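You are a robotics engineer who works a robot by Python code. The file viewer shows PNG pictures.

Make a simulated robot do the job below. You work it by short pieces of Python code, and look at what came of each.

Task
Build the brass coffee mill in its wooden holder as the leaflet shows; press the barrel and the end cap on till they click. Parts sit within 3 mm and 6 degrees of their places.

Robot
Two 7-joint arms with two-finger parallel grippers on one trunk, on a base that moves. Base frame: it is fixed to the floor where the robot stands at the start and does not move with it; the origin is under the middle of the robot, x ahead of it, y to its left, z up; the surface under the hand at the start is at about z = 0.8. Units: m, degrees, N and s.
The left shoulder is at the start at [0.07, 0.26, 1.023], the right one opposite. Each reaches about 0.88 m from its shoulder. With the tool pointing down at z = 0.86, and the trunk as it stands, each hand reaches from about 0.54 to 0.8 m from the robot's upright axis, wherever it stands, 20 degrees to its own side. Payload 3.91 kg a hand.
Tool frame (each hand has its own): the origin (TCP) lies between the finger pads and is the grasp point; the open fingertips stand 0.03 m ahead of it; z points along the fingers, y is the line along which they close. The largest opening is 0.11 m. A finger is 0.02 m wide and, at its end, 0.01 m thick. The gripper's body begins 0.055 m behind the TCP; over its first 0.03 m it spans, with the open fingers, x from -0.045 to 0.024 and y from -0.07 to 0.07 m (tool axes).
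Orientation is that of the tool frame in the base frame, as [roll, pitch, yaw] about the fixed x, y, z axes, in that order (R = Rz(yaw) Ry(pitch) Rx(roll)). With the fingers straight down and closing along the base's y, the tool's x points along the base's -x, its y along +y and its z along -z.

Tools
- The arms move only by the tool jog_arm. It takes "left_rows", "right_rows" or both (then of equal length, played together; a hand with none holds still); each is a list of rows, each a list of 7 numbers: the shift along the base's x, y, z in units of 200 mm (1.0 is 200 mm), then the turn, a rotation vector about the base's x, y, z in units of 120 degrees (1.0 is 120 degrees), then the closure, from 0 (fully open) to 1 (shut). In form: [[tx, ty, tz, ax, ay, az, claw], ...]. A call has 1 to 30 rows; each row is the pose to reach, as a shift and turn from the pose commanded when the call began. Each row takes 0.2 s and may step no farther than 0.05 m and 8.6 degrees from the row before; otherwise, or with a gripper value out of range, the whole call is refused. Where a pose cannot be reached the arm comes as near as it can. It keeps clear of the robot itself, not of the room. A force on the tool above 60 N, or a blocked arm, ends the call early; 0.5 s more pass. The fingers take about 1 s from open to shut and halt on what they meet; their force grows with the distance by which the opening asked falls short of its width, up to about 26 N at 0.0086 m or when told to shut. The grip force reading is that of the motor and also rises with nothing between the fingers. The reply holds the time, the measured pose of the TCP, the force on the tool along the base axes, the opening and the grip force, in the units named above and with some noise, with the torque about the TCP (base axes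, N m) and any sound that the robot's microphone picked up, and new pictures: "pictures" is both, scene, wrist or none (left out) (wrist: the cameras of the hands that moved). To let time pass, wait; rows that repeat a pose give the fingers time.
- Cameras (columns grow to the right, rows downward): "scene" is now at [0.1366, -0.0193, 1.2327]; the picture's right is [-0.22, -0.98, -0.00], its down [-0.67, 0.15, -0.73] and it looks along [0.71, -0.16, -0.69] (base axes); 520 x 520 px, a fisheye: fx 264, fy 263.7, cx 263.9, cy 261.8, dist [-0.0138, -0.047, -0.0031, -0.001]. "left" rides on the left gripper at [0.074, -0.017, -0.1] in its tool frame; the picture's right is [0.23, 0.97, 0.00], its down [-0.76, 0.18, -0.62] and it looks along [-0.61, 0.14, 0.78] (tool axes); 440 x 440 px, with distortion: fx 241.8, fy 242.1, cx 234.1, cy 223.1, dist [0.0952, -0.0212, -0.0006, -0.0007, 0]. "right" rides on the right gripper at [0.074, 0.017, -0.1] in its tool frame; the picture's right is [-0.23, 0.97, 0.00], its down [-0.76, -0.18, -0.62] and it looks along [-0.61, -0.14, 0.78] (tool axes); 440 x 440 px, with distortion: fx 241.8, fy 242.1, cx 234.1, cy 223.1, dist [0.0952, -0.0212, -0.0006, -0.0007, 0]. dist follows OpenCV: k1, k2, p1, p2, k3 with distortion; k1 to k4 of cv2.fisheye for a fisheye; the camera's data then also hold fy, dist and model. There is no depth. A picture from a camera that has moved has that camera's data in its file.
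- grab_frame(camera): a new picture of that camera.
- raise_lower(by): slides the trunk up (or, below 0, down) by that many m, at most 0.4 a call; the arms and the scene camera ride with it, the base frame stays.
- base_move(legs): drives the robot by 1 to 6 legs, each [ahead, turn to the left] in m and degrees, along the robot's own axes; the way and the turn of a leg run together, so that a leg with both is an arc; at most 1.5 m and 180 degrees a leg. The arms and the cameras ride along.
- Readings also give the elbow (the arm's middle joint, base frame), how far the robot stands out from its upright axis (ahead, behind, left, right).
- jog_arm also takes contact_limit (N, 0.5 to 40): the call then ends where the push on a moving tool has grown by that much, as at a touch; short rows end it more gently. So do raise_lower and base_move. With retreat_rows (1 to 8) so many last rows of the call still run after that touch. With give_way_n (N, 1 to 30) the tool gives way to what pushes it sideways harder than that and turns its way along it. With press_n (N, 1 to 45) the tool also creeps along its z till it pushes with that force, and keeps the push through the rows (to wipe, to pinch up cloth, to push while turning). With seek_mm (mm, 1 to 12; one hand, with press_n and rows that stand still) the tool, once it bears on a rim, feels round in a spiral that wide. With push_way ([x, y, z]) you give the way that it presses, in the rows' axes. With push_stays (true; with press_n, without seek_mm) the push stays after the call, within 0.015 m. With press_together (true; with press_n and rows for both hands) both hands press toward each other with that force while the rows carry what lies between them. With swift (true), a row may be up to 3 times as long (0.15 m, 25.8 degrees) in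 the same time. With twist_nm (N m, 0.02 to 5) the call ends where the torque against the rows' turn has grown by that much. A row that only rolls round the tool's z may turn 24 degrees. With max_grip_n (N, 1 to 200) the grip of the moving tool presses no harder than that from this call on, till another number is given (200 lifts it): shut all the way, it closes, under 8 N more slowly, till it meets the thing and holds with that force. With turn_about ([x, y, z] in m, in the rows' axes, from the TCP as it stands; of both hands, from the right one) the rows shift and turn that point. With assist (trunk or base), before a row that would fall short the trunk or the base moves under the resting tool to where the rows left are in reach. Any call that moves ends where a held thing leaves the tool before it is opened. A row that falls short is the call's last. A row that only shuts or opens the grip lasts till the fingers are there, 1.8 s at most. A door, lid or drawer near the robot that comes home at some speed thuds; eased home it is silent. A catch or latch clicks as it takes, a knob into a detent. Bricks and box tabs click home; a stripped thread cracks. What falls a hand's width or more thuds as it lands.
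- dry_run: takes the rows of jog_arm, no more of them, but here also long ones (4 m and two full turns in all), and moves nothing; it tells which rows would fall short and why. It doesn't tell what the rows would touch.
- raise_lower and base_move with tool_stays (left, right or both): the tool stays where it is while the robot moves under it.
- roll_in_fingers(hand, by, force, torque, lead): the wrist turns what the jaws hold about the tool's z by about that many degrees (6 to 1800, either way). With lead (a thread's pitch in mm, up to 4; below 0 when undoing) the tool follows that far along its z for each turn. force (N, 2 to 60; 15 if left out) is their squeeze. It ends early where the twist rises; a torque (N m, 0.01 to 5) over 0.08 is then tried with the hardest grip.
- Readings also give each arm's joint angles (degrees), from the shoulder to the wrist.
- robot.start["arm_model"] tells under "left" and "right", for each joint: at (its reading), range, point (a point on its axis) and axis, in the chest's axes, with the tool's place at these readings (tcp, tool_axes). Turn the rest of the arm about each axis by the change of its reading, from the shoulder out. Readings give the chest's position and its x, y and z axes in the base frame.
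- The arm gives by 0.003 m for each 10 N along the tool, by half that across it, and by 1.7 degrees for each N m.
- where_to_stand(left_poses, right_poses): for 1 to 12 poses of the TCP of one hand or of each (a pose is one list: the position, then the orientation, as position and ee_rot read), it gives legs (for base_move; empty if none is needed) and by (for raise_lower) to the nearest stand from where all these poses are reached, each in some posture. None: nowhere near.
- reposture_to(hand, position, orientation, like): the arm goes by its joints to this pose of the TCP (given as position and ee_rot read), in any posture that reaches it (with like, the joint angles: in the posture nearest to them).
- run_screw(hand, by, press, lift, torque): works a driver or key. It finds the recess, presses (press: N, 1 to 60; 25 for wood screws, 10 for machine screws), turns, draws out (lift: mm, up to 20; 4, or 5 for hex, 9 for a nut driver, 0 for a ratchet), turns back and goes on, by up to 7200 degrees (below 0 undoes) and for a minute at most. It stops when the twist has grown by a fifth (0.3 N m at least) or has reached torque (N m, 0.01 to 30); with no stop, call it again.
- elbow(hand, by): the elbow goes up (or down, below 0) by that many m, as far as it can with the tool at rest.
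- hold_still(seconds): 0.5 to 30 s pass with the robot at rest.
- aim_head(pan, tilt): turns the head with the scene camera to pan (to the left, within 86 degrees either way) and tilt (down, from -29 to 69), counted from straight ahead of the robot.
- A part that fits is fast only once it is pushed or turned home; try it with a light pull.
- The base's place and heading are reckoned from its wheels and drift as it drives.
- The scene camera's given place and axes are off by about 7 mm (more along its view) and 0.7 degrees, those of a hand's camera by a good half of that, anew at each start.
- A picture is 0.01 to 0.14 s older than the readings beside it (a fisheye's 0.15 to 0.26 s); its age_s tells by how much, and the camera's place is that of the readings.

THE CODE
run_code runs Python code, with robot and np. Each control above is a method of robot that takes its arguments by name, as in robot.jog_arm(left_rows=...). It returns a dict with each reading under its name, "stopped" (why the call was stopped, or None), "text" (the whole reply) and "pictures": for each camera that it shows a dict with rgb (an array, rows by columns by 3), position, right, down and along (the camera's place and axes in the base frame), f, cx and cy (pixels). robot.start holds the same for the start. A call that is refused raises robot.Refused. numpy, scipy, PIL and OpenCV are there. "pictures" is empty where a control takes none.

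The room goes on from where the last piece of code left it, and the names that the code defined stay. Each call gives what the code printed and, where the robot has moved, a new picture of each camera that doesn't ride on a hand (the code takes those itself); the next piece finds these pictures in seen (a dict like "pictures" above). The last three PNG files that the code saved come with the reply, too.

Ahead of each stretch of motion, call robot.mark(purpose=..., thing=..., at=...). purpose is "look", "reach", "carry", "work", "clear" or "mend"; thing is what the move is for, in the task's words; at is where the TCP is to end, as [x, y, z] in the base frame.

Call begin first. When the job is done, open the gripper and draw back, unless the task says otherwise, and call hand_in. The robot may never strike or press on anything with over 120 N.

Request:
begin()

```text
The code runs in /workdir/runs/start0.
t: 0.0
left_position: [0.3812, 0.0652, 1.0753]
left_ee_rot: [180.0, -0.1, 180.0]
left_force: [0.1, -0.4, -0.1]
left_wrist_torque: [0.0, 0.0, -0.02]
left_gripper_width: 0.1102
left_finger_force: 0.0
left_joint angles: [139.7, 11.8, -90.7, 106.7, -83.6, 49.3, -172.5]
left_elbow: [0.3153, 0.3067, 1.3086]
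right_position: [0.5235, -0.3619, 1.09]
right_ee_rot: [180.0, 0.0, -180.0]
right_force: [-0.4, 0.5, 0.7]
right_wrist_torque: [0.01, -0.01, 0.02]
right_gripper_width: 0.1102
right_finger_force: 0.0
right_joint angles: [149.3, 23.4, -144.9, 78.8, -83.6, 54.8, 121.4]
right_elbow: [0.2711, -0.396, 1.3154]
trunk travel left (down, up): [-0.533, 0.407]
robot x, y, heading: [-0.0034, -0.0005, 0.1]
stands out: [0.575, 0.284, 0.361, 0.475]
chest position: [-0.0003, 0.0007, 1.0225]
chest axes: [[1.0, 0.0, -0.0002], [0.0, 1.0, 0.0001], [0.0002, -0.0001, 1.0]]
head pan, tilt: [-12.5, 43.4]
at 0 s; pictures: scene
```

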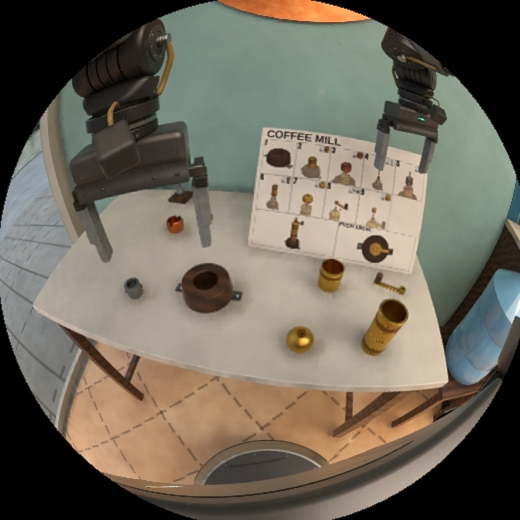

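```python
import cv2
from PIL import Image
print(robot.start.keys())
print(robot.start['pictures'].keys())
def save(img,name,s=2,box=None):
    a=img
    if box: a=a[box[1]:box[3],box[0]:box[2]]
    a=cv2.resize(a,None,fx=s,fy=s,interpolation=cv2.INTER_CUBIC)
    Image.fromarray(a).save(name)
P={}
for c in ['scene','left','right']:
    r=robot.grab_frame(camera=c)
    P[c]=r['pictures'][c]
    print({k:v for k,v in P[c].items() if k!='rgb'})
save(P['scene']['rgb'],'s.png',5,(240,115,440,285))
save(P['left']['rgb'],'l.png',2)
save(P['right']['rgb'],'r.png',2)
print(robot.start['arm_model'])
```

```text
dict_keys(['stopped', 'text', 't', 'left_position', 'left_ee_rot', 'left_force', 'left_wrist_torque', 'left_gripper_width', 'left_finger_force', 'left_joint angles', 'left_elbow', 'right_position', 'right_ee_rot', 'right_force', 'right_wrist_torque', 'right_gripper_width', 'right_finger_force', 'right_joint angles', 'right_elbow', 'trunk travel left (down, up)', 'robot x, y, heading', 'stands out', 'chest position', 'chest axes', 'head pan, tilt', 'pictures', 'arm_model'])
dict_keys(['scene', 'right', 'left'])
{'position': array([ 0.1366, -0.0193,  1.2327]), 'right': array([-2.168e-01, -9.762e-01, -1.000e-04]), 'down': array([-0.6709,  0.149 , -0.7264]), 'along': array([ 0.7091, -0.1574, -0.6873]), 'f': 264.0, 'cx': 263.9, 'cy': 261.8, 'fy': 263.7, 'dist': array([-0.0138, -0.047 , -0.0031, -0.001 ]), 'model': 'fisheye', 'age_s': 0.21}
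{'position': array([0.3086, 0.0469, 1.1769]), 'right': array([-2.266e-01,  9.740e-01, -3.000e-04]), 'down': array([0.7609, 0.1772, 0.6242]), 'along': array([ 0.608 ,  0.1413, -0.7813]), 'f': 241.8, 'cx': 234.1, 'cy': 223.1, 'fy': 242.1, 'dist': array([ 0.0952, -0.0212, -0.0006, -0.0007,  0.    ]), 'model': 'radial', 'age_s': 0.04}
{'position': array([ 0.4488, -0.3439,  1.1913]), 'right': array([2.256e-01, 9.743e-01, 9.000e-04]), 'down': array([ 0.7617, -0.177 ,  0.6232]), 'along': array([ 0.6074, -0.14  , -0.782 ]), 'f': 241.8, 'cx': 234.1, 'cy': 223.1, 'fy': 242.1, 'dist': array([ 0.0952, -0.0212, -0.0006, -0.0007,  0.    ]), 'model': 'radial', 'age_s': 0.027}
{'left': {'at': [139.71, 11.8, -90.66, 106.71, -83.65, 49.29, -172.46], 'range': [[-66.0, 170.0], [-23.0, 147.0], [-147.0, 147.0], [2.0, 144.0], [-84.0, 84.0], [-115.0, 115.0], [-172.0, 172.0]], 'point': [[0.0698, 0.1879, 0.0001], [0.0698, 0.2603, 0.0001], [0.1417, 0.2835, 0.0848], [0.3137, 0.3073, 0.2872], [0.3228, 0.0735, 0.2939], [0.3811, 0.0658, 0.2434], [0.3811, 0.0658, 0.1884]], 'axis': [[0.0, -1.0, 0.0001], [-0.7629, 0.0001, 0.6466], [-0.6329, -0.2046, -0.7467], [0.7613, 0.0111, -0.6483], [-0.6467, 0.0855, -0.7579], [0.1309, 0.9914, 0.0002], [0.0, -0.0002, 1.0]], 'slides': [False, False, False, False, False, False, False], 'tcp': [0.3811, 0.0658, 0.0534], 'tool_axes': [[-1.0, -0.0003, 0.0], [-0.0003, 1.0, 0.0002], [0.0, 0.0002, -1.0]]}, 'right': {'at': [149.34, 23.38, -144.88, 78.85, -83.65, 54.82, 121.44], 'range': [[-66.0, 170.0], [-23.0, 147.0], [-147.0, 147.0], [2.0, 144.0], [-84.0, 84.0], [-115.0, 115.0], [-172.0, 172.0]], 'point': [[0.0698, -0.1877, 0.0001], [0.0698, -0.26, 0.0001], [0.123, -0.3051, 0.0898], [0.2723, -0.3938, 0.2921], [0.4894, -0.3066, 0.3027], [0.5224, -0.3607, 0.258], [0.5224, -0.3607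, 0.203]], 'axis': [[0.0, -1.0, 0.0001], [0.8603, -0.0001, -0.5098], [0.4679, -0.3968, 0.7897], [-0.3295, 0.7508, 0.5725], [0.3004, -0.4914, 0.8174], [0.8531, 0.5217, 0.0001], [0.0001, -0.0001, -1.0]], 'slides': [False, False, False, False, False, False, False], 'tcp': [0.5225, -0.3607, 0.068], 'tool_axes': [[-1.0, 0.0, -0.0001], [0.0, 1.0, -0.0001], [0.0001, -0.0001, -1.0]]}}
at 0 s; pictures: s.png, l.png, r.png
```

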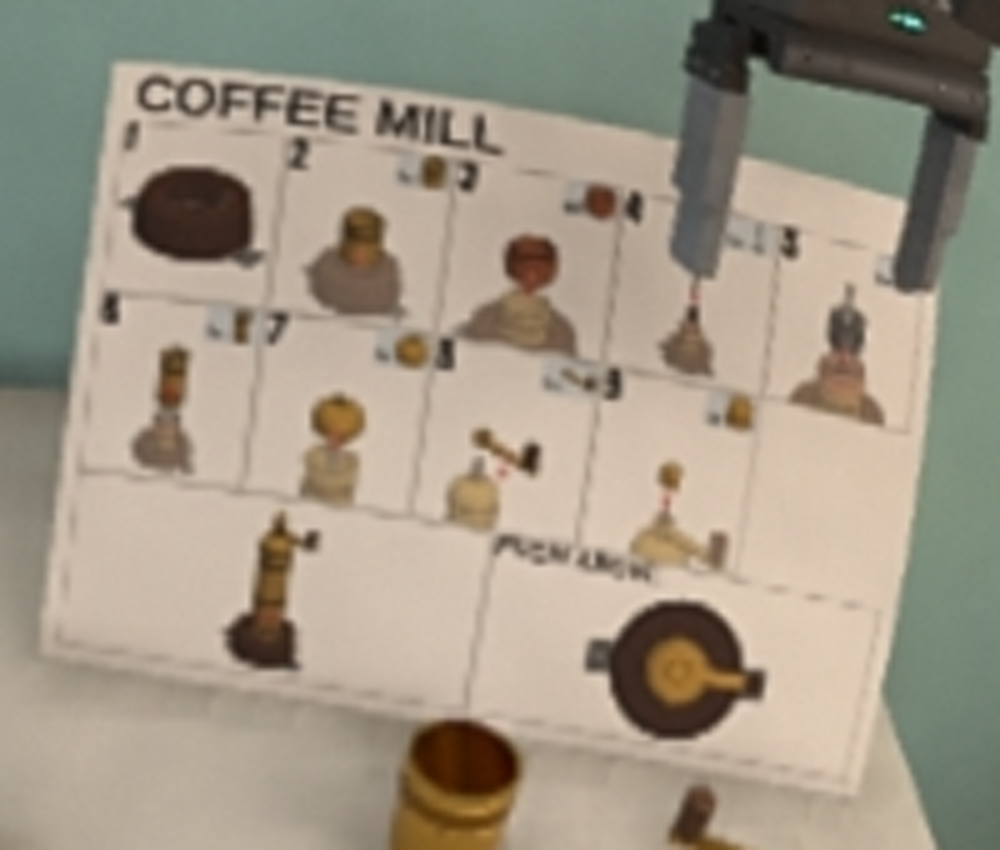

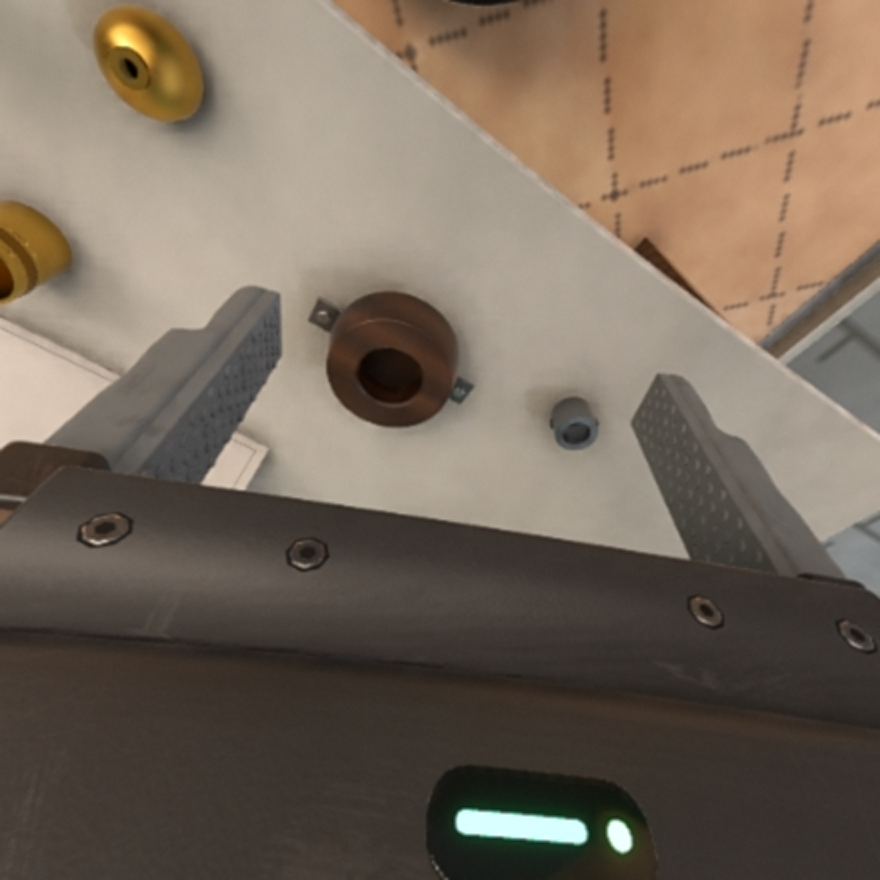

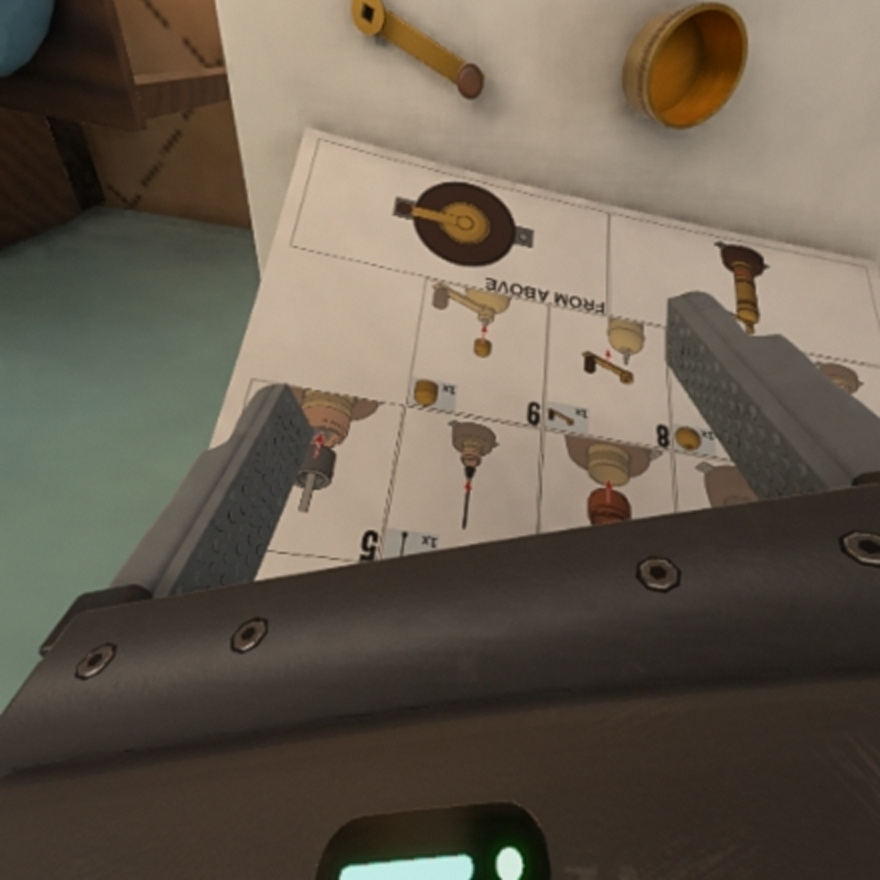

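```python
def grab(c,n=6):
    ims=[]
    for i in range(n):
        r=robot.grab_frame(camera=c); p=r['pictures'][c]; ims.append(p['rgb'].astype(np.float32))
    p=dict(p); p['rgb']=np.clip(np.mean(ims,0)+.5,0,255).astype(np.uint8)
    return p
for c in P: P[c]=grab(c,8)
P0=dict(P)
save(P['right']['rgb'][::-1,::-1].copy(),'r.png',4,(0,150,320,400))
save(P['scene']['rgb'],'s.png',5,(90,170,280,330))
save(P['scene']['rgb'],'s2.png',6,(270,240,430,370))
print(robot.grab_frame(camera='scene')['text'])
```

```text
taken
at 0 s; pictures: r.png, s.png, s2.png
```

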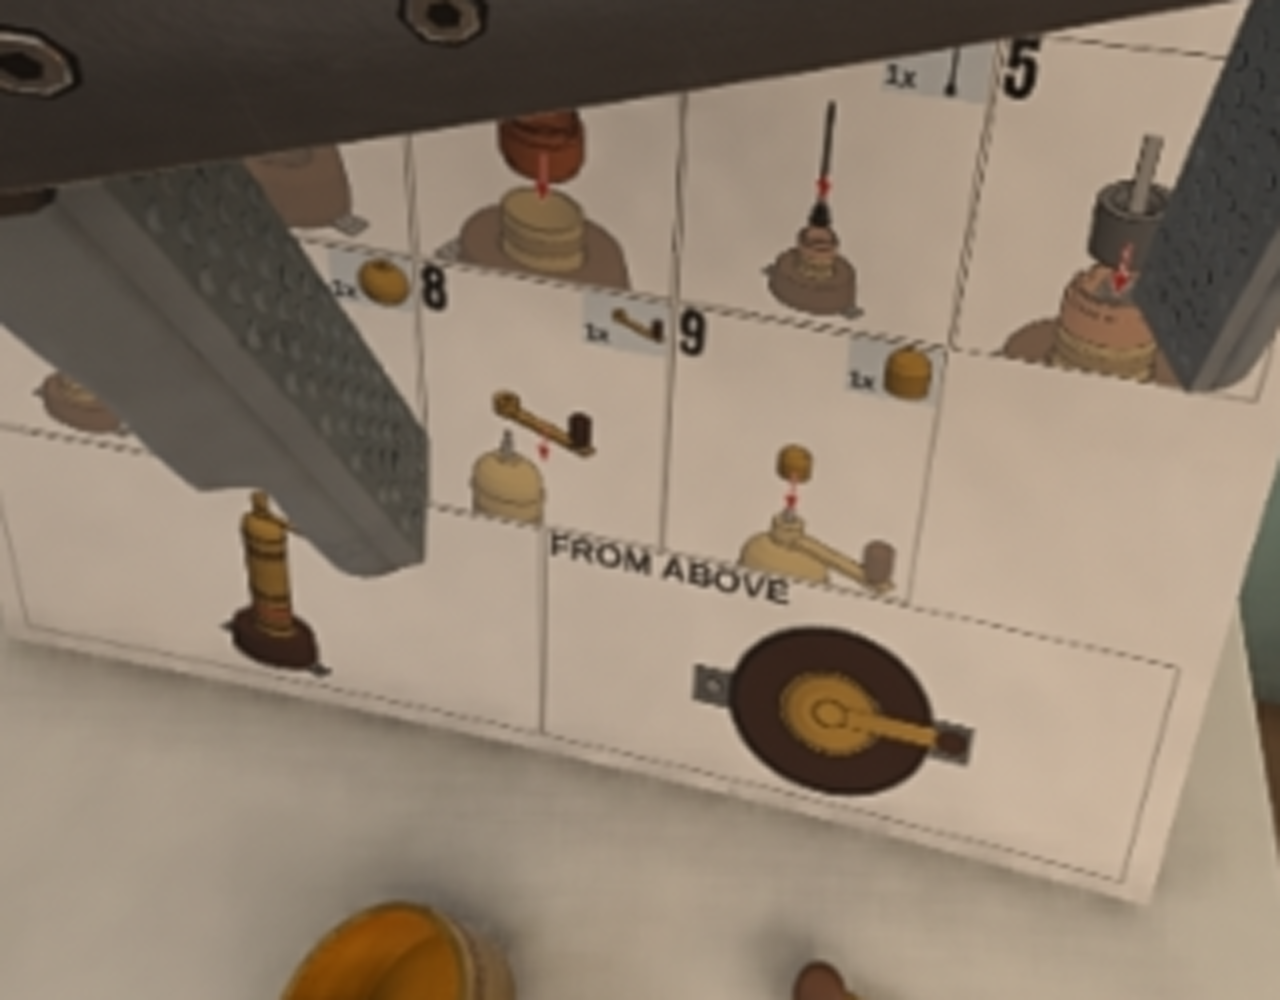

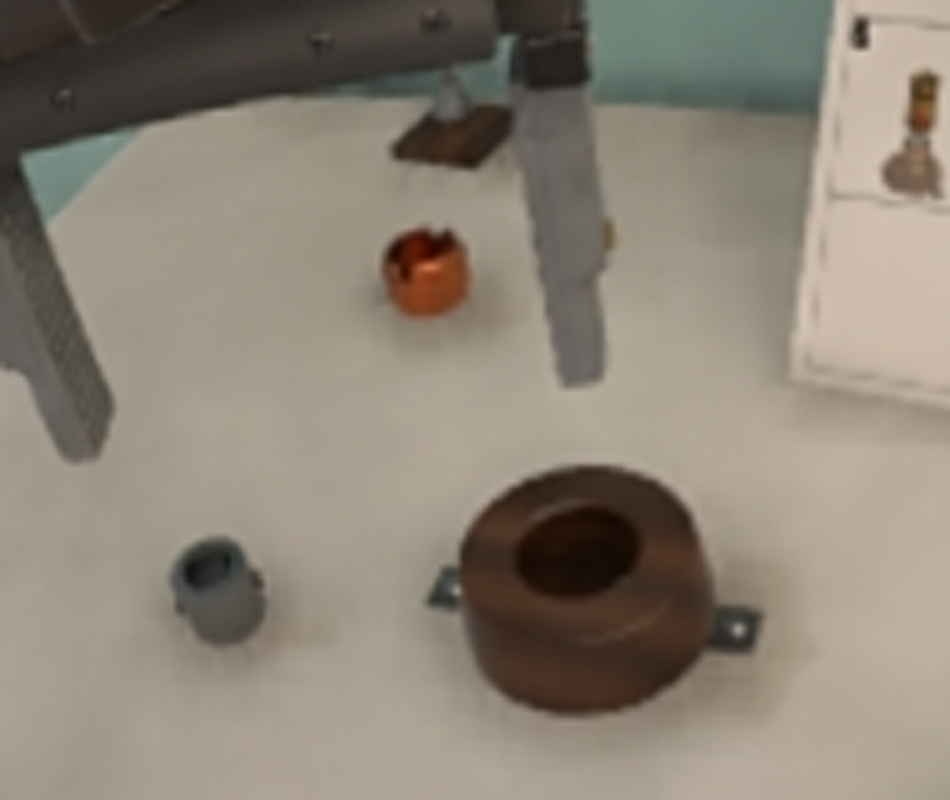

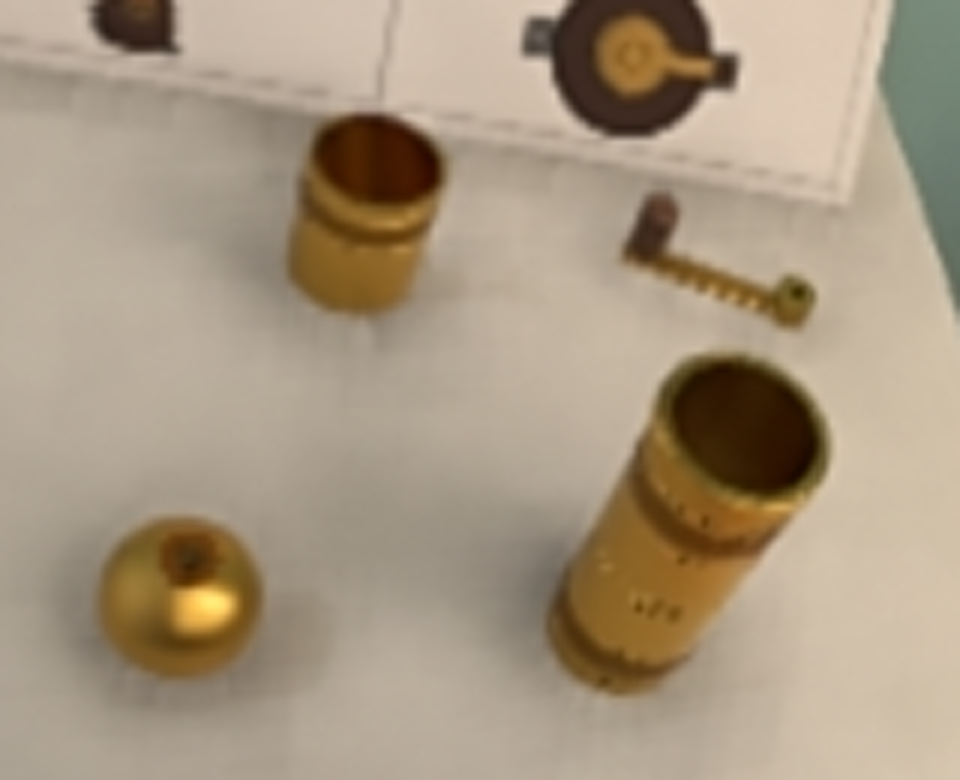

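```python
from scipy.spatial.transform import Rotation as Rot
from scipy.optimize import least_squares
def camR(p):
    M=np.array([p['right'],p['down'],p['along']]).T
    u,s,vt=np.linalg.svd(M); return u@vt
def Kof(p): return np.array([[p['f'],0,p['cx']],[0,p['fy'],p['cy']],[0,0,1.]])
def ray(p,uv):
    uv=np.array(uv,float).reshape(-1,1,2)
    if p['model']=='fisheye': n=cv2.fisheye.undistortPoints(uv,Kof(p),np.array(p['dist'],float))
    else: n=cv2.undistortPointsIter(uv,Kof(p),np.array(p['dist'],float),None,None,(3,50,1e-9))
    n=n.reshape(-1,2); d=np.c_[n,np.ones(len(n))]@camR(p).T
    d/=np.linalg.norm(d,axis=1)[:,None]
    return d if len(d)>1 else d[0]
def proj(p,X):
    X=np.array(X,float).reshape(-1,3); c=(X-p['position'])@camR(p)
    if p['model']=='fisheye':
        r=np.hypot(c[:,0],c[:,1]); th=np.arctan2(r,c[:,2]); k=p['dist']
        td=th*(1+k[0]*th**2+k[1]*th**4+k[2]*th**6+k[3]*th**8); s=td/np.maximum(r,1e-12)
        x=c[:,0]*s;y=c[:,1]*s
    else:
        a=c[:,0]/c[:,2];b=c[:,1]/c[:,2];r2=a*a+b*b;k1,k2,p1,p2,k3=p['dist']
        g=1+k1*r2+k2*r2**2+k3*r2**3
        x=a*g+2*p1*a*b+p2*(r2+2*a*a);y=b*g+p1*(r2+2*b*b)+2*p2*a*b
    return np.c_[x*p['f']+p['cx'],y*p['fy']+p['cy']]
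def onz(p,uv,z):
    d=ray(p,uv); return p['position']+d*(z-p['position'][2])/d[2]
def tri(obs):
    A=np.zeros((3,3));b=np.zeros(3)
    for p,uv in obs:
        d=ray(p,uv);M=np.eye(3)-np.outer(d,d);A+=M;b+=M@p['position']
    X=np.linalg.solve(A,b)
    return X,[np.round(proj(p,X)[0]-uv,1) for p,uv in obs]
np.set_printoptions(precision=4,suppress=True,linewidth=150)
S,L,R=P0['scene'],P0['left'],P0['right']
def z2(x,y,s,x0=0,y0=0): return np.array([x0+(x+.5)/s-.5,y0+(y+.5)/s-.5])
print('screw R',tri([(S,z2(738,630,5,90,170)),(L,z2(323,316,2))]))
print('screw L',tri([(S,z2(452,590,5,90,170)),(L,z2(460,391,2))]))
print('hole',tri([(S,z2(578,550,5,90,170)),(L,z2(390,376,2))]))
print('ring',tri([(S,z2(208,568,5,90,170)),(L,z2(576,432,2))]))
print('dome',tri([(S,z2(191,556,6,270,240)),(L,z2(128,68,2))]))
print('cup',tri([(S,z2(377,162,6,270,240)),(R,z2(696,65,2))]))
print('hub',tri([(S,z2(795,293,6,270,240)),(R,z2(368,13,2))]))
print('knob',tri([(S,z2(660,207,6,270,240)),(R,z2(471,81,2))]))
for n,uv,z in [('copper',z2(427,285,5,90,170),.805),('stand',z2(452,135,5,90,170),.81),('cap',z2(600,240,5,90,170),.81),('barrel',z2(620,630,6,270,240),.8),('leafl',(249,245),.8),('leafr',(412,274),.8),('tab',(34,305),.8),('tab',(447,385),.8),('tab',(250,375),.8)]:
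    print(n,onz(S,uv,z))
save(S['rgb'],'s.png',9,(250,135,370,255))
save(L['rgb'],'l.png',6,(140,130,310,240))
```

```text
screw R (array([ 0.511 , -0.0388,  0.7758]), [array([-1.2,  1.1]), array([-2. ,  0.7])])
screw L (array([0.5471, 0.0894, 0.7921]), [array([-1.7,  0.9]), array([-2.4,  0.4])])
hole (array([0.5258, 0.0256, 0.8266]), [array([-1.8,  1.3]), array([-2.8,  0.8])])
ring (array([0.5263, 0.1861, 0.8517]), [array([-1.5,  0.2]), array([-2.1, -0.3])])
dome (array([ 0.3698, -0.1413,  0.8094]), [array([-0.7,  0.8]), array([-1.7,  0.5])])
cup (array([ 0.4815, -0.236 ,  0.8613]), [array([-2.4, -1.8]), array([-4.3, -4.5])])
hub (array([ 0.4194, -0.4024,  0.8114]), [array([-3.2, -1.1]), array([-7. , -6.2])])
knob (array([ 0.4597, -0.3514,  0.8327]), [array([-3.1, -1.5]), array([-5.8, -5.4])])
copper [0.7792 0.1024 0.805 ]
stand [0.9525 0.0939 0.81  ]
cap [ 0.7906 -0.0021  0.81  ]
barrel [ 0.3095 -0.2737  0.8   ]
leafl [ 0.6526 -0.0947  0.8   ]
leafr [ 0.4563 -0.4791  0.8   ]
tab [0.5498 0.5658 0.8   ]
tab [ 0.1556 -0.3965  0.8   ]
tab [ 0.3113 -0.0336  0.8   ]
at 0 s; pictures: s.png, l.png
```

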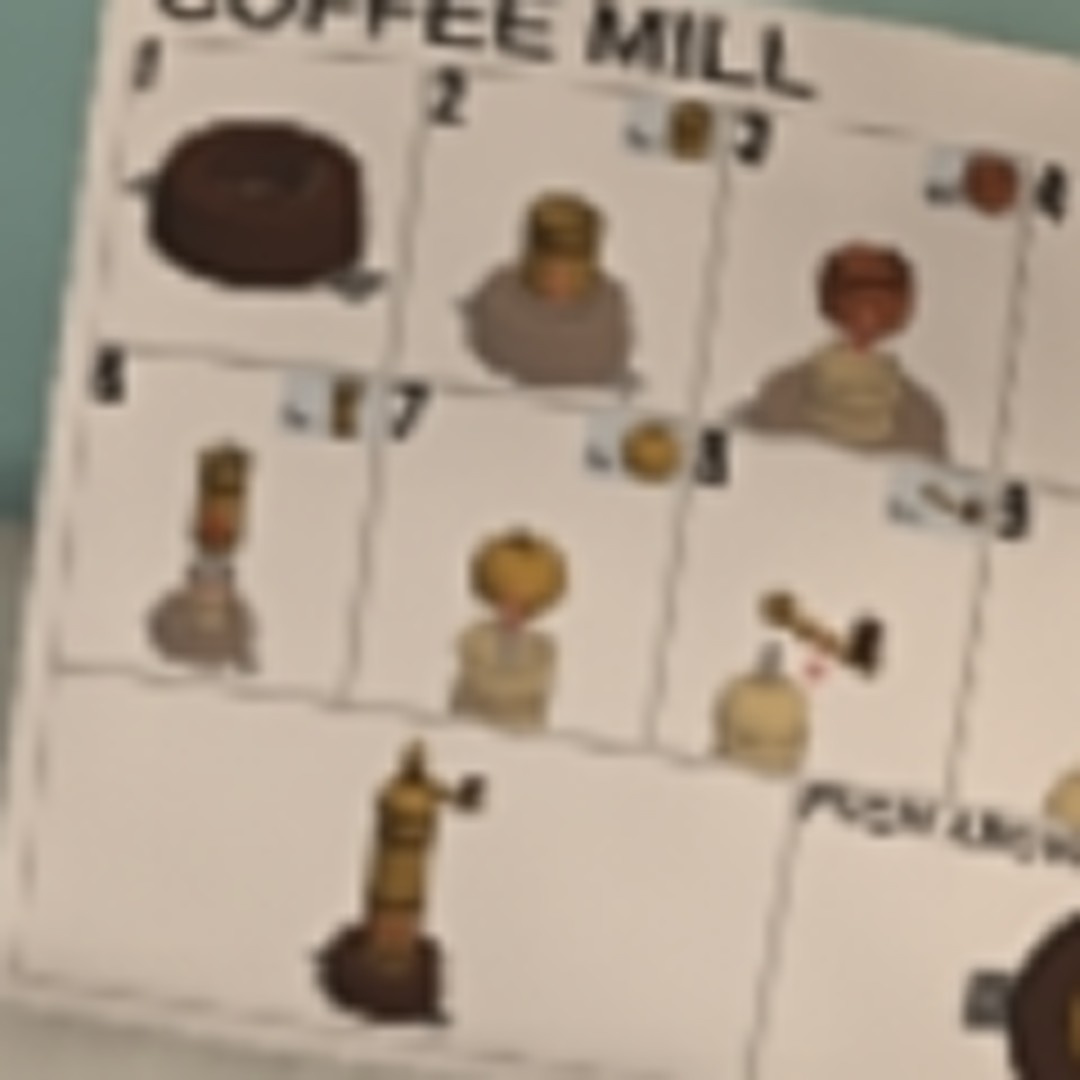

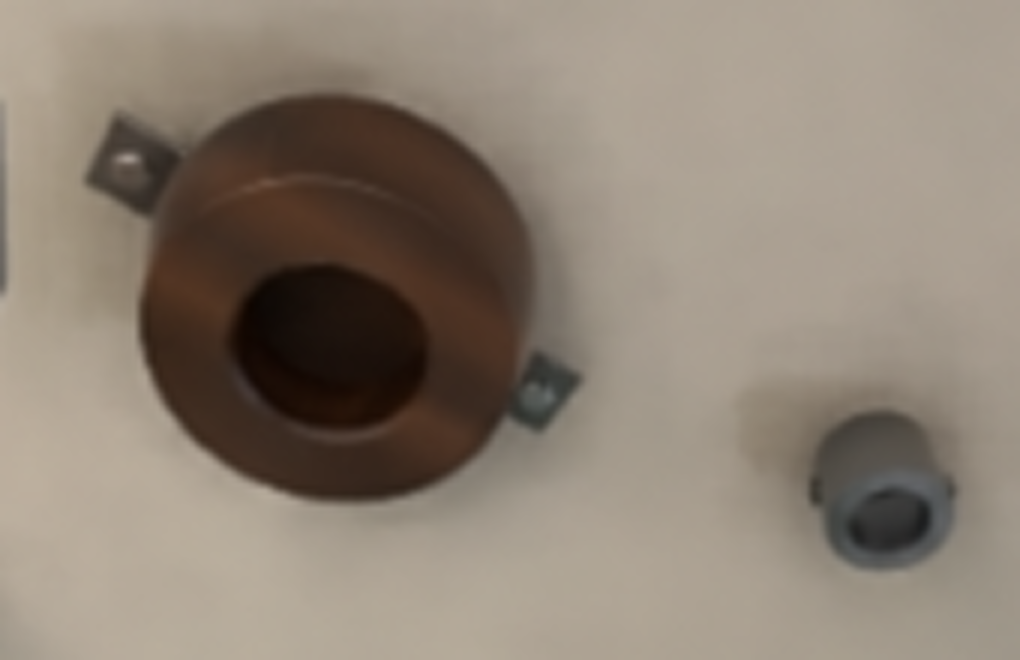

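```python
AM=robot.start['arm_model']
def rodr(a,t):
    K=np.array([[0,-a[2],a[1]],[a[2],0,-a[0]],[-a[1],a[0],0]]);return np.eye(3)+np.sin(t)*K+(1-np.cos(t))*K@K
ARM={}
for h in AM:
    m=AM[h]; ax=np.array(m['axis']);ax/=np.linalg.norm(ax,axis=1)[:,None]
    ARM[h]=dict(at=np.array(m['at']),lo=np.array(m['range'])[:,0],hi=np.array(m['range'])[:,1],pt=np.array(m['point']),ax=ax,tcp=np.array(m['tcp']),R=np.array(m['tool_axes']).T)
def fk(h,q,full=False):
    m=ARM[h];Rm=np.eye(3);t=np.zeros(3);pts=[];axs=[]
    for i in range(7):
        pts.append(Rm@m['pt'][i]+t);axs.append(Rm@m['ax'][i])
        Ri=rodr(m['ax'][i],np.radians(q[i]-m['at'][i]))
        t=t+Rm@(m['pt'][i]-Ri@m['pt'][i]);Rm=Rm@Ri
    p=Rm@m['tcp']+t;Rt=Rm@m['R']
    return (p,Rt,np.array(pts),np.array(axs)) if full else (p,Rt)
def ik(h,p,Rt,q0,margin=2,it=80):
    m=ARM[h];q=np.clip(np.array(q0,float),m['lo']+margin,m['hi']-margin)
    for k in range(it):
        pp,RR,pts,axs=fk(h,q,True)
        E=Rt@RR.T; w=cv2.Rodrigues(E)[0].ravel()
        e=np.r_[p-pp,0.3*w]
        if np.linalg.norm(e)<2e-4: return q,True
        J=np.r_[np.cross(axs,pp-pts).T,0.3*axs.T]
        act=np.ones(7,bool)
        for _ in range(3):
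            Ja=J*act; dq=np.degrees(Ja.T@np.linalg.solve(Ja@Ja.T+1e-4*np.eye(6),e))
            bad=((q<=m['lo']+margin+1e-6)&(dq<0))|((q>=m['hi']-margin-1e-6)&(dq>0))
            if not (bad&act).any(): break
            act&=~bad
        dq*=min(1,20/max(1e-9,np.abs(dq).max()))
        q=np.clip(q+dq,m['lo']+margin,m['hi']-margin)
    return q,False
def toolR(az,tilt=0):
    # az: heading of the tool's -x when down (0 = start pose); tilt>0 leans the fingers away from the camera side
    return Rot.from_euler('z',az,degrees=True).as_matrix()@Rot.from_euler('y',-tilt,degrees=True).as_matrix()@np.diag([-1.,1,-1])
print(toolR(0,60))
for h in ARM:
    p,Rt,pts,axs=fk(h,np.zeros(7),True);print(h,p);print(pts);print(axs)
rng=np.random.default_rng(0)
def reach(h,p,Rt,n=6,q0=None):
    m=ARM[h]
    for k in range(n):
        q,ok=ik(h,p,Rt,(m['at'] if q0 is None else q0) if k==0 else rng.uniform(m['lo'],m['hi']),it=50)
        if ok: return q,k
    return None,-1
import time;t0=time.time()
for dz in [0.05,-0.1,-0.2,-0.3,-0.4,-0.5,-0.6]:
    s=''
    for x in np.arange(0.2,0.91,0.05):
        q,k=reach('right',np.array([x,-0.24,dz]),toolR(0),4); s+=' %.2f:%s'%(x,'-' if k<0 else k)
    print(dz,s)
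print(time.time()-t0)
```

```text
[[-0.5    0.     0.866]
 [ 0.     1.     0.   ]
 [-0.866  0.    -0.5  ]]
left [ 0.0698  0.2602 -0.8778]
[[ 0.0698  0.1879  0.0001]
 [ 0.0698  0.2603  0.0001]
 [ 0.0697  0.2603 -0.1134]
 [ 0.1008  0.2603 -0.3783]
 [ 0.0699  0.2603 -0.6103]
 [ 0.0698  0.2603 -0.6878]
 [ 0.0698  0.2603 -0.7428]]
[[ 0.     -1.      0.0001]
 [ 1.      0.      0.0001]
 [-0.0001  0.0001  1.    ]
 [ 0.0001 -1.      0.0001]
 [ 1.      0.0002  0.0002]
 [ 0.0001 -1.      0.0001]
 [-0.      0.0001  1.    ]]
right [ 0.07   -0.2601 -0.878 ]
[[ 0.0698 -0.1877  0.0001]
 [ 0.0698 -0.26    0.0001]
 [ 0.0698 -0.26   -0.1135]
 [ 0.1008 -0.2601 -0.3783]
 [ 0.0698 -0.2601 -0.6104]
 [ 0.0698 -0.2601 -0.688 ]
 [ 0.0699 -0.2601 -0.743 ]]
[[ 0.     -1.      0.0001]
 [-1.     -0.     -0.0002]
 [ 0.0002 -0.0002 -1.    ]
 [-0.0001 -1.      0.0001]
 [-1.      0.     -0.0001]
 [-0.     -1.      0.0002]
 [ 0.0002 -0.0001 -1.    ]]
0.05  0.20:- 0.25:3 0.30:- 0.35:- 0.40:0 0.45:0 0.50:0 0.55:0 0.60:- 0.65:- 0.70:- 0.75:- 0.80:- 0.85:- 0.90:-
-0.1  0.20:- 0.25:- 0.30:- 0.35:- 0.40:- 0.45:- 0.50:0 0.55:0 0.60:0 0.65:0 0.70:- 0.75:- 0.80:- 0.85:- 0.90:-
-0.2  0.20:- 0.25:- 0.30:- 0.35:- 0.40:- 0.45:- 0.50:0 0.55:0 0.60:0 0.65:0 0.70:0 0.75:2 0.80:- 0.85:- 0.90:-
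-0.3  0.20:- 0.25:- 0.30:- 0.35:- 0.40:- 0.45:- 0.50:0 0.55:0 0.60:0 0.65:0 0.70:0 0.75:1 0.80:- 0.85:- 0.90:-
-0.4  0.20:- 0.25:- 0.30:- 0.35:- 0.40:- 0.45:0 0.50:0 0.55:0 0.60:0 0.65:0 0.70:- 0.75:- 0.80:- 0.85:- 0.90:-
-0.5  0.20:1 0.25:- 0.30:0 0.35:0 0.40:0 0.45:0 0.50:0 0.55:0 0.60:0 0.65:0 0.70:- 0.75:- 0.80:- 0.85:- 0.90:-
-0.6  0.20:0 0.25:0 0.30:0 0.35:0 0.40:0 0.45:0 0.50:0 0.55:0 0.60:0 0.65:- 0.70:- 0.75:- 0.80:- 0.85:- 0.90:-
2.6431100368499756
at 0 s; pictures: none, as the robot has not moved
```

```python
def pose(r,h):
    return np.array(r[h+'_position'],float),Rot.from_euler('xyz',r[h+'_ee_rot'],degrees=True).as_matrix()
def fingerpts(w):
    out=[]
    for s in (-1,1):
        out.append(np.array([[-.01,s*w/2,.03],[.01,s*w/2,.03],[.01,s*(w/2+.01),.03],[-.01,s*(w/2+.01),.03],[-.01,s*w/2,.03],[-.01,s*w/2,-.03],[.01,s*w/2,-.03],[.01,s*w/2,.03]]))
    return out
def view(p,name=None,s=3,box=None,lines=(),pts=(),gamma=1.0,grid=0):
    a=p['rgb'];x0=y0=0
    if box: x0,y0=box[:2];a=a[box[1]:box[3],box[0]:box[2]]
    if gamma!=1: a=(255*(a/255.)**gamma).astype(np.uint8)
    a=cv2.resize(a,None,fx=s,fy=s,interpolation=cv2.INTER_CUBIC).copy()
    cols=[(0,255,0),(255,0,255),(0,255,255),(255,0,0),(0,0,255),(255,255,0)]
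    for i,l in enumerate(lines):
        uv=(proj(p,l)-[x0,y0]+.5)*s-.5
        cv2.polylines(a,[np.round(np.clip(uv,-1e4,1e4)*16).astype(np.int32)],False,cols[i%6],1,cv2.LINE_AA,4)
    for uv in pts:
        q=(np.array(uv)-[x0,y0]+.5)*s-.5;cv2.circle(a,(int(round(q[0])),int(round(q[1]))),1,(255,0,0),-1)
    if grid:
        for x in range(-(-x0//grid)*grid,x0+a.shape[1]//s,grid):
            X=int((x-x0+.5)*s);cv2.line(a,(X,0),(X,8),(0,0,255),1);cv2.putText(a,str(x),(X+2,18),0,.4,(0,0,255))
        for y in range(-(-y0//grid)*grid,y0+a.shape[0]//s,grid):
            Y=int((y-y0+.5)*s);cv2.line(a,(0,Y),(8,Y),(0,0,255),1);cv2.putText(a,str(y),(10,Y+4),0,.4,(0,0,255))
    if name: Image.fromarray(a).save(name)
    return a
FL={}
for h in ('left','right'):
    p,Rt=pose(robot.start,h);FL[h]=[f@Rt.T+p for f in fingerpts(.11)]
view(S,'s.png',4,(60,110,450,275),FL['left']+FL['right'])
view(L,'l.png',4,(40,130,420,300),FL['left'])
view(R,'r.png',4,(40,130,420,300),FL['right'])
```

```text
at 0 s; pictures: s.png, l.png, r.png
```

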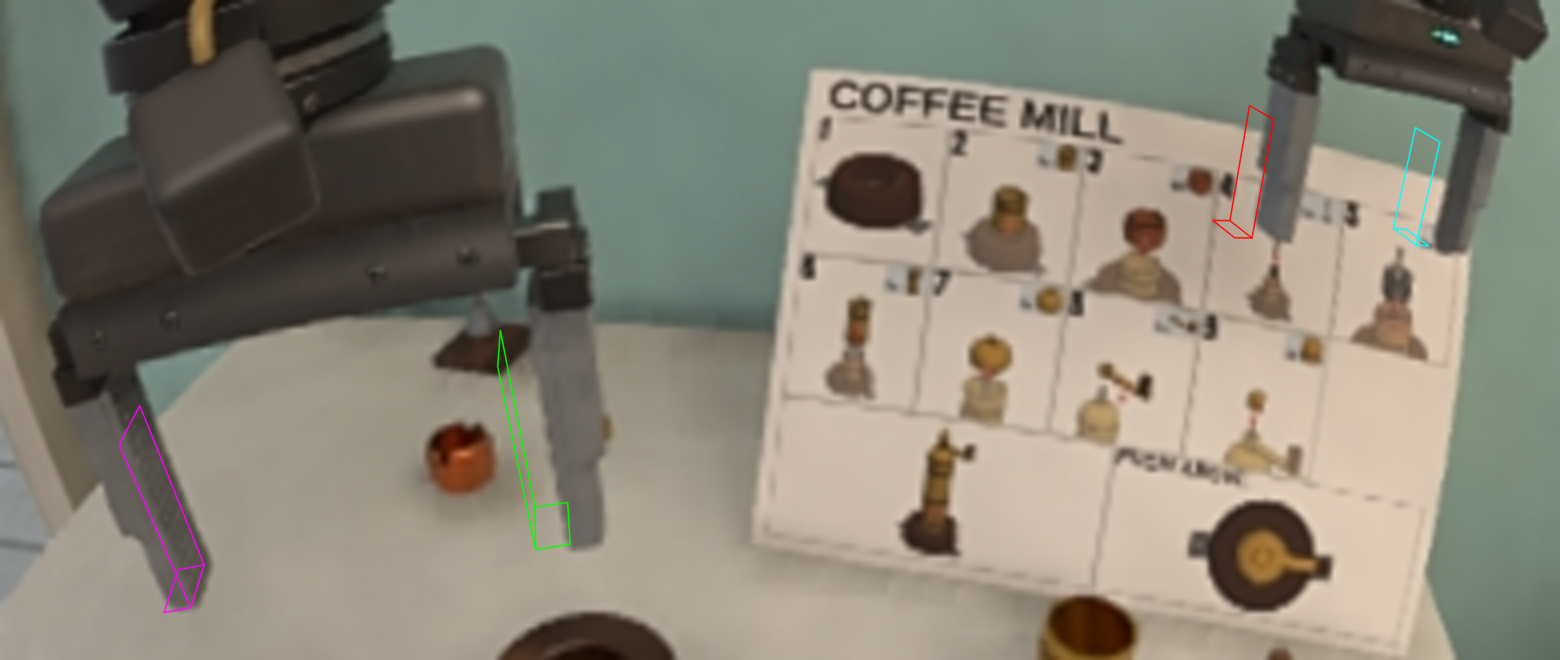

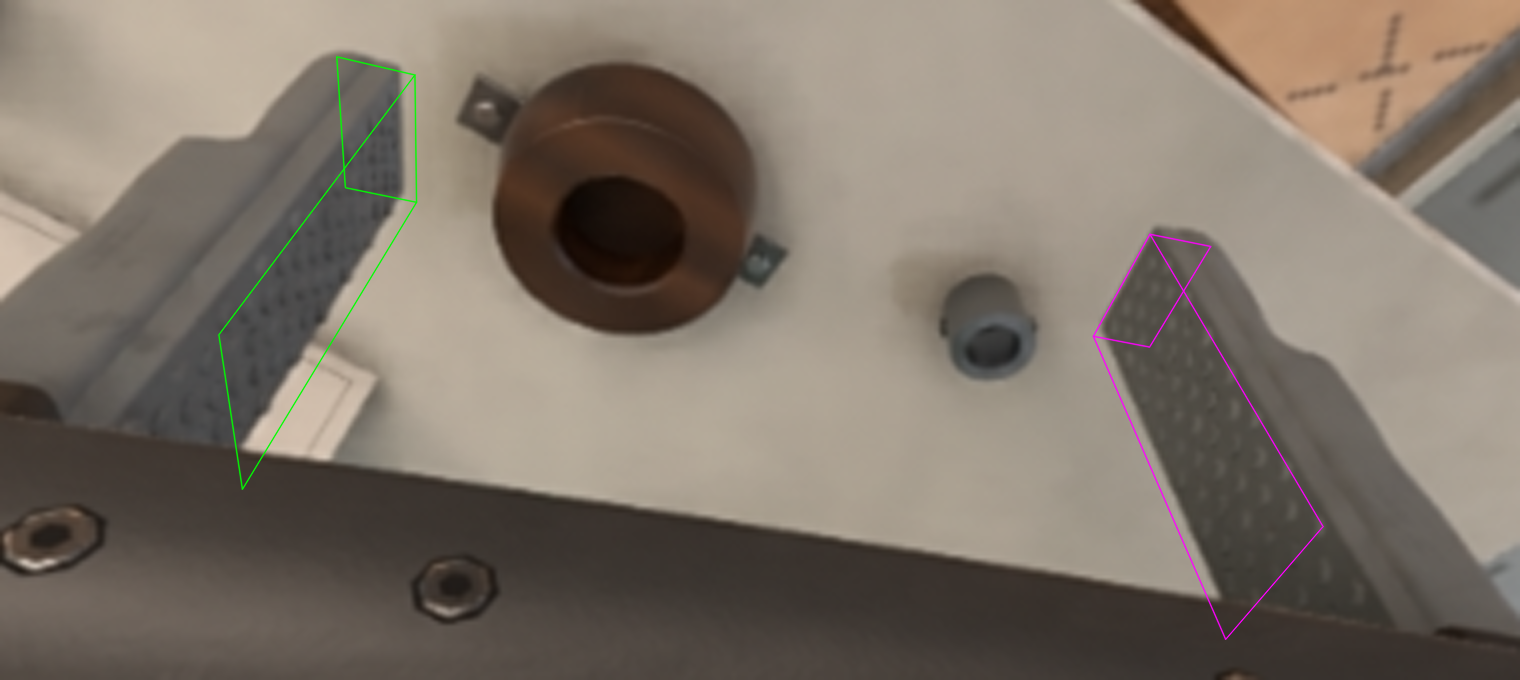

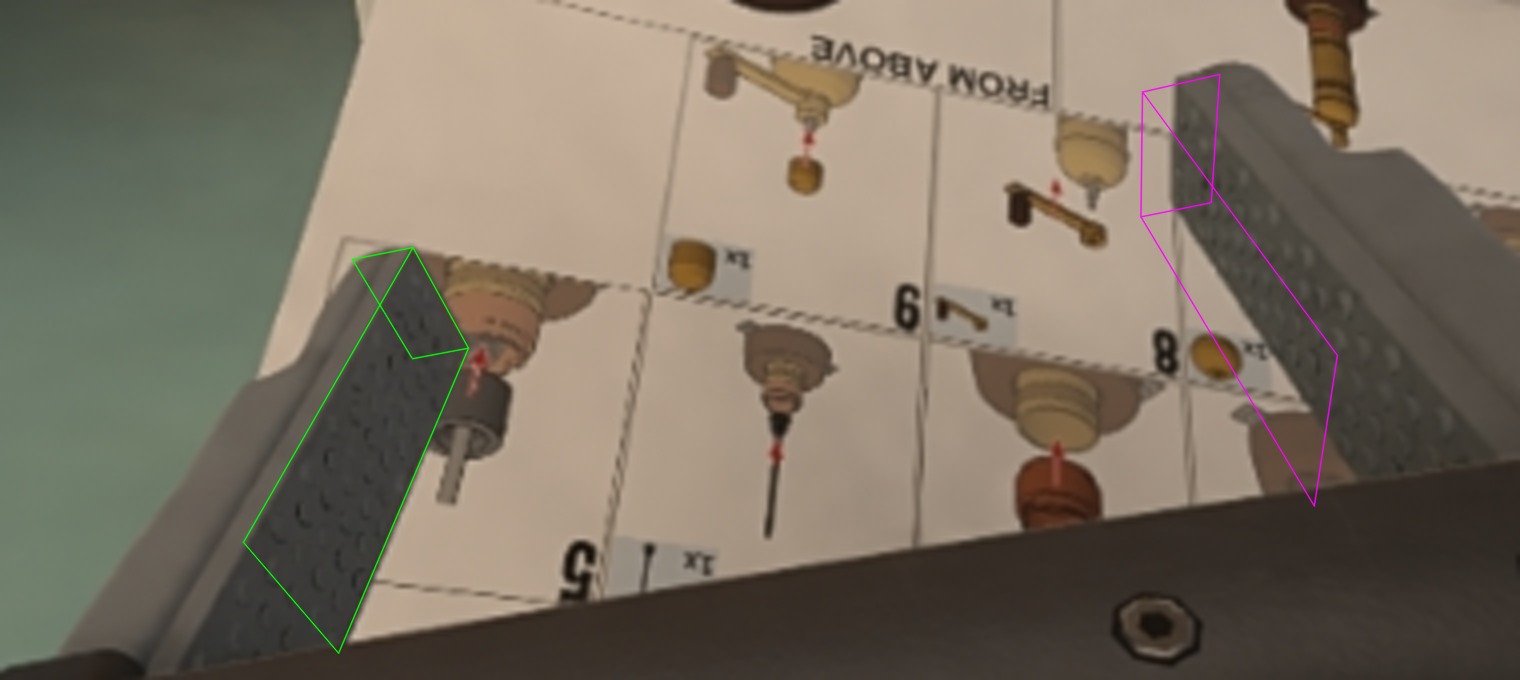

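```python
CAL={c:np.zeros(6) for c in ('scene','left','right')}
SIG={'scene':np.array([.012,.012,.012,.007,.007,.014]),'left':np.array([.007,.007,.007,.003,.003,.006]),'right':np.array([.007,.007,.007,.003,.003,.006])}
for c in P0: P0[c]['cam']=c; P0[c]['tool']={h:pose(robot.start,h) for h in ('left','right')}
def cor(p,cal=None):
    e=(cal or CAL)[p['cam']];R0=camR(p);R1=R0@cv2.Rodrigues(e[:3].copy())[0]
    q=dict(p);q['position']=p['position']+R0@e[3:6];q['right'],q['down'],q['along']=R1.T
    return q
a=lambda x,y:z2(x,y,4,60,110); b=lambda x,y:z2(x,y,4,40,130); c2=lambda x,y:z2(x,y,2)
s5=lambda x,y:z2(x,y,5,90,170); s6=lambda x,y:z2(x,y,6,270,240)
W={'screwR':[(S,s5(738,630)),(L,z2(128,163,6,140,130))],'screwL':[(S,s5(452,590)),(L,z2(540,392,6,140,130))],
'hole':[(S,s5(578,549)),(L,z2(328,350,6,140,130))],'ring':[(S,s5(208,568)),(L,z2(888,520,6,140,130))],'dome':[(S,s6(191,556)),(L,c2(128,68))],
'cup':[(S,s6(377,162)),(R,c2(696,65))],'hub':[(S,s6(795,293)),(R,c2(368,13))],'knob':[(S,s6(660,207)),(R,c2(471,81))],
'lbr':[(S,s6(850,205)),(R,c2(307,127))],'ltc':[(S,s6(632,55)),(R,c2(466,222))],'lts':[(S,s6(538,38)),(R,c2(525,237))],'lbl':[(S,s5(792,375)),(L,c2(269,447))]}
FT=[(S,'left',1,1,a(195,605)),(S,'left',-1,1,a(210,565)),(S,'left',1,-1,a(570,548)),(S,'right',1,1,a(1291,240)),(S,'right',1,-1,a(1455,252)),
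(L,'left',1,-1,b(401,68)),(L,'left',-1,-1,b(403,196)),(L,'left',1,1,b(1155,228)),(L,'left',-1,1,b(1102,328)),
(R,'right',1,-1,b(415,249)),(R,'right',-1,-1,b(468,347)),(R,'right',1,1,b(1176,78)),(R,'right',-1,1,b(1173,203))]
TS=[[(L,'left',c2(*l)),(R,'right',c2(*r)),(S,'left',a(*s))] for l,r,s in [((105,529),(95,661),(468,257)),((307,553),(249,635),(376,273)),((706,611),(658,574),(170,318)),((856,634),(866,548),(97,338))]]
names=list(W)
def unpack(x):
    return {c:x[6*i:6*i+6] for i,c in enumerate(CAL)},x[18:21],x[21:33].reshape(4,3),x[33:].reshape(-1,3)
def res(x):
    cal,f,ts,X=unpack(x);r=[cal[c]/SIG[c] for c in cal]
    r.append((f-[.01,.056,.03])/[.0005,.001,.001])
    C={c:cor(P0[c],cal) for c in cal}
    for n,Xi in zip(names,X):
        for p,uv in W[n]: r.append((proj(C[p['cam']],Xi)[0]-uv)/.5)
    for p,h,sx,sy,uv in FT:
        t,Rt=p['tool'][h];r.append((proj(C[p['cam']],t+Rt@(f*[sx,sy,1]))[0]-uv)/.8)
    for o,T in zip(TS,ts):
        for p,h,uv in o:
            t,Rt=p['tool'][h];r.append((proj(C[p['cam']],t+Rt@T)[0]-uv)/.8)
    r.append([(X[0,2]-X[1,2])/.001,(X[8,2]-X[11,2])/.002])
    return np.concatenate(r)
x0=np.r_[np.zeros(18),.01,.056,.03,np.array([[.02,y,-.06] for y in (-.05,-.025,.025,.05)]).ravel(),np.array([tri(W[n])[0] for n in names]).ravel()]
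sol=least_squares(res,x0,x_scale=.01)
cal,f,ts,X=unpack(sol.x);print(sol.cost,len(sol.fun));print(cal,f,ts,sep='\n')
for n,Xi in zip(names,X):print(n,Xi)
CAL.update(cal)
```

```text
11.231084824037485 121
{'scene': array([-0.0085, -0.0083, -0.0163, -0.0086, -0.0045,  0.0112]), 'left': array([-0.003 , -0.0025,  0.0044,  0.0006,  0.0006, -0.0001]), 'right': array([-0.0007,  0.0008,  0.0084, -0.0027,  0.0003,  0.0025])}
[0.0097 0.0565 0.03  ]
[[ 0.0229 -0.0472 -0.0644]
 [ 0.0226 -0.0261 -0.0642]
 [ 0.0232  0.0255 -0.0647]
 [ 0.0239  0.0458 -0.0651]]
screwR [ 0.4968 -0.0308  0.7993]
screwL [0.5421 0.0925 0.7992]
hole [0.5173 0.03   0.8397]
ring [0.5444 0.2    0.83  ]
dome [ 0.3652 -0.1261  0.834 ]
cup [ 0.4897 -0.2301  0.8524]
hub [ 0.4272 -0.3973  0.8092]
knob [ 0.4678 -0.3471  0.8267]
lbr [ 0.4674 -0.4561  0.8045]
ltc [ 0.5353 -0.3666  0.8415]
lts [ 0.5537 -0.3302  0.8408]
lbl [ 0.6457 -0.076   0.8047]
at 0 s; pictures: none, as the robot has not moved
```

```python
Sc,Lc,Rc=cor(S),cor(L),cor(R)
ZT=.798
for n,uv,z in [('copper',s5(427,275),.815),('stand',s5(452,133),.81),('cap',s5(600,240),.81),('barrel',s6(620,630),ZT),('dome',s6(180,600),.808),('tab',(34,305),ZT),('tab',(447,385),ZT),('tab',(250,375),ZT),('tabback',s5(270,97),ZT),('tabback',s5(800,110),ZT)]:
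    print(n,onz(Sc,uv,z))
for z in (.89,.9,.91,.92,.93): print(onz(Sc,s6(742,432),z))
def circ(c,r,z=None,n=60):
    t=np.linspace(0,2*np.pi,n+1);return np.c_[c[0]+r*np.cos(t),c[1]+r*np.sin(t),np.full(n+1,c[2] if z is None else z)]
ls=[circ((.518,.03),.054,ZT),circ((.518,.03),.054,.842),circ((.518,.03),.026,.842),circ((.5444,.2),.017,.83),circ((.5444,.2),.017,ZT),circ((.4897,-.23),.025,.853),circ((.4897,-.23),.025,ZT),circ((.365,-.126),.025,.81)]
view(Sc,'s.png',4,(110,180,430,370),ls)
view(Lc,'l.png',4,(0,0,320,240),ls)
view(Rc,'r.png',6,(160,0,400,90),ls,gamma=.8)
```

```text
copper [0.7647 0.1119 0.815 ]
stand [0.9382 0.1085 0.81  ]
cap [0.7827 0.0126 0.81  ]
barrel [ 0.3213 -0.2649  0.798 ]
dome [ 0.365  -0.1259  0.808 ]
tab [0.5403 0.5652 0.798 ]
tab [ 0.1707 -0.3912  0.798 ]
tab [ 0.3186 -0.0263  0.798 ]
tabback [1.0722 0.2674 0.798 ]
tabback [ 0.9308 -0.1263  0.798 ]
[ 0.3315 -0.2764  0.89  ]
[ 0.3261 -0.2687  0.9   ]
[ 0.3207 -0.2609  0.91  ]
[ 0.3154 -0.2531  0.92  ]
[ 0.31   -0.2453  0.93  ]
at 0 s; pictures: s.png, l.png, r.png
```

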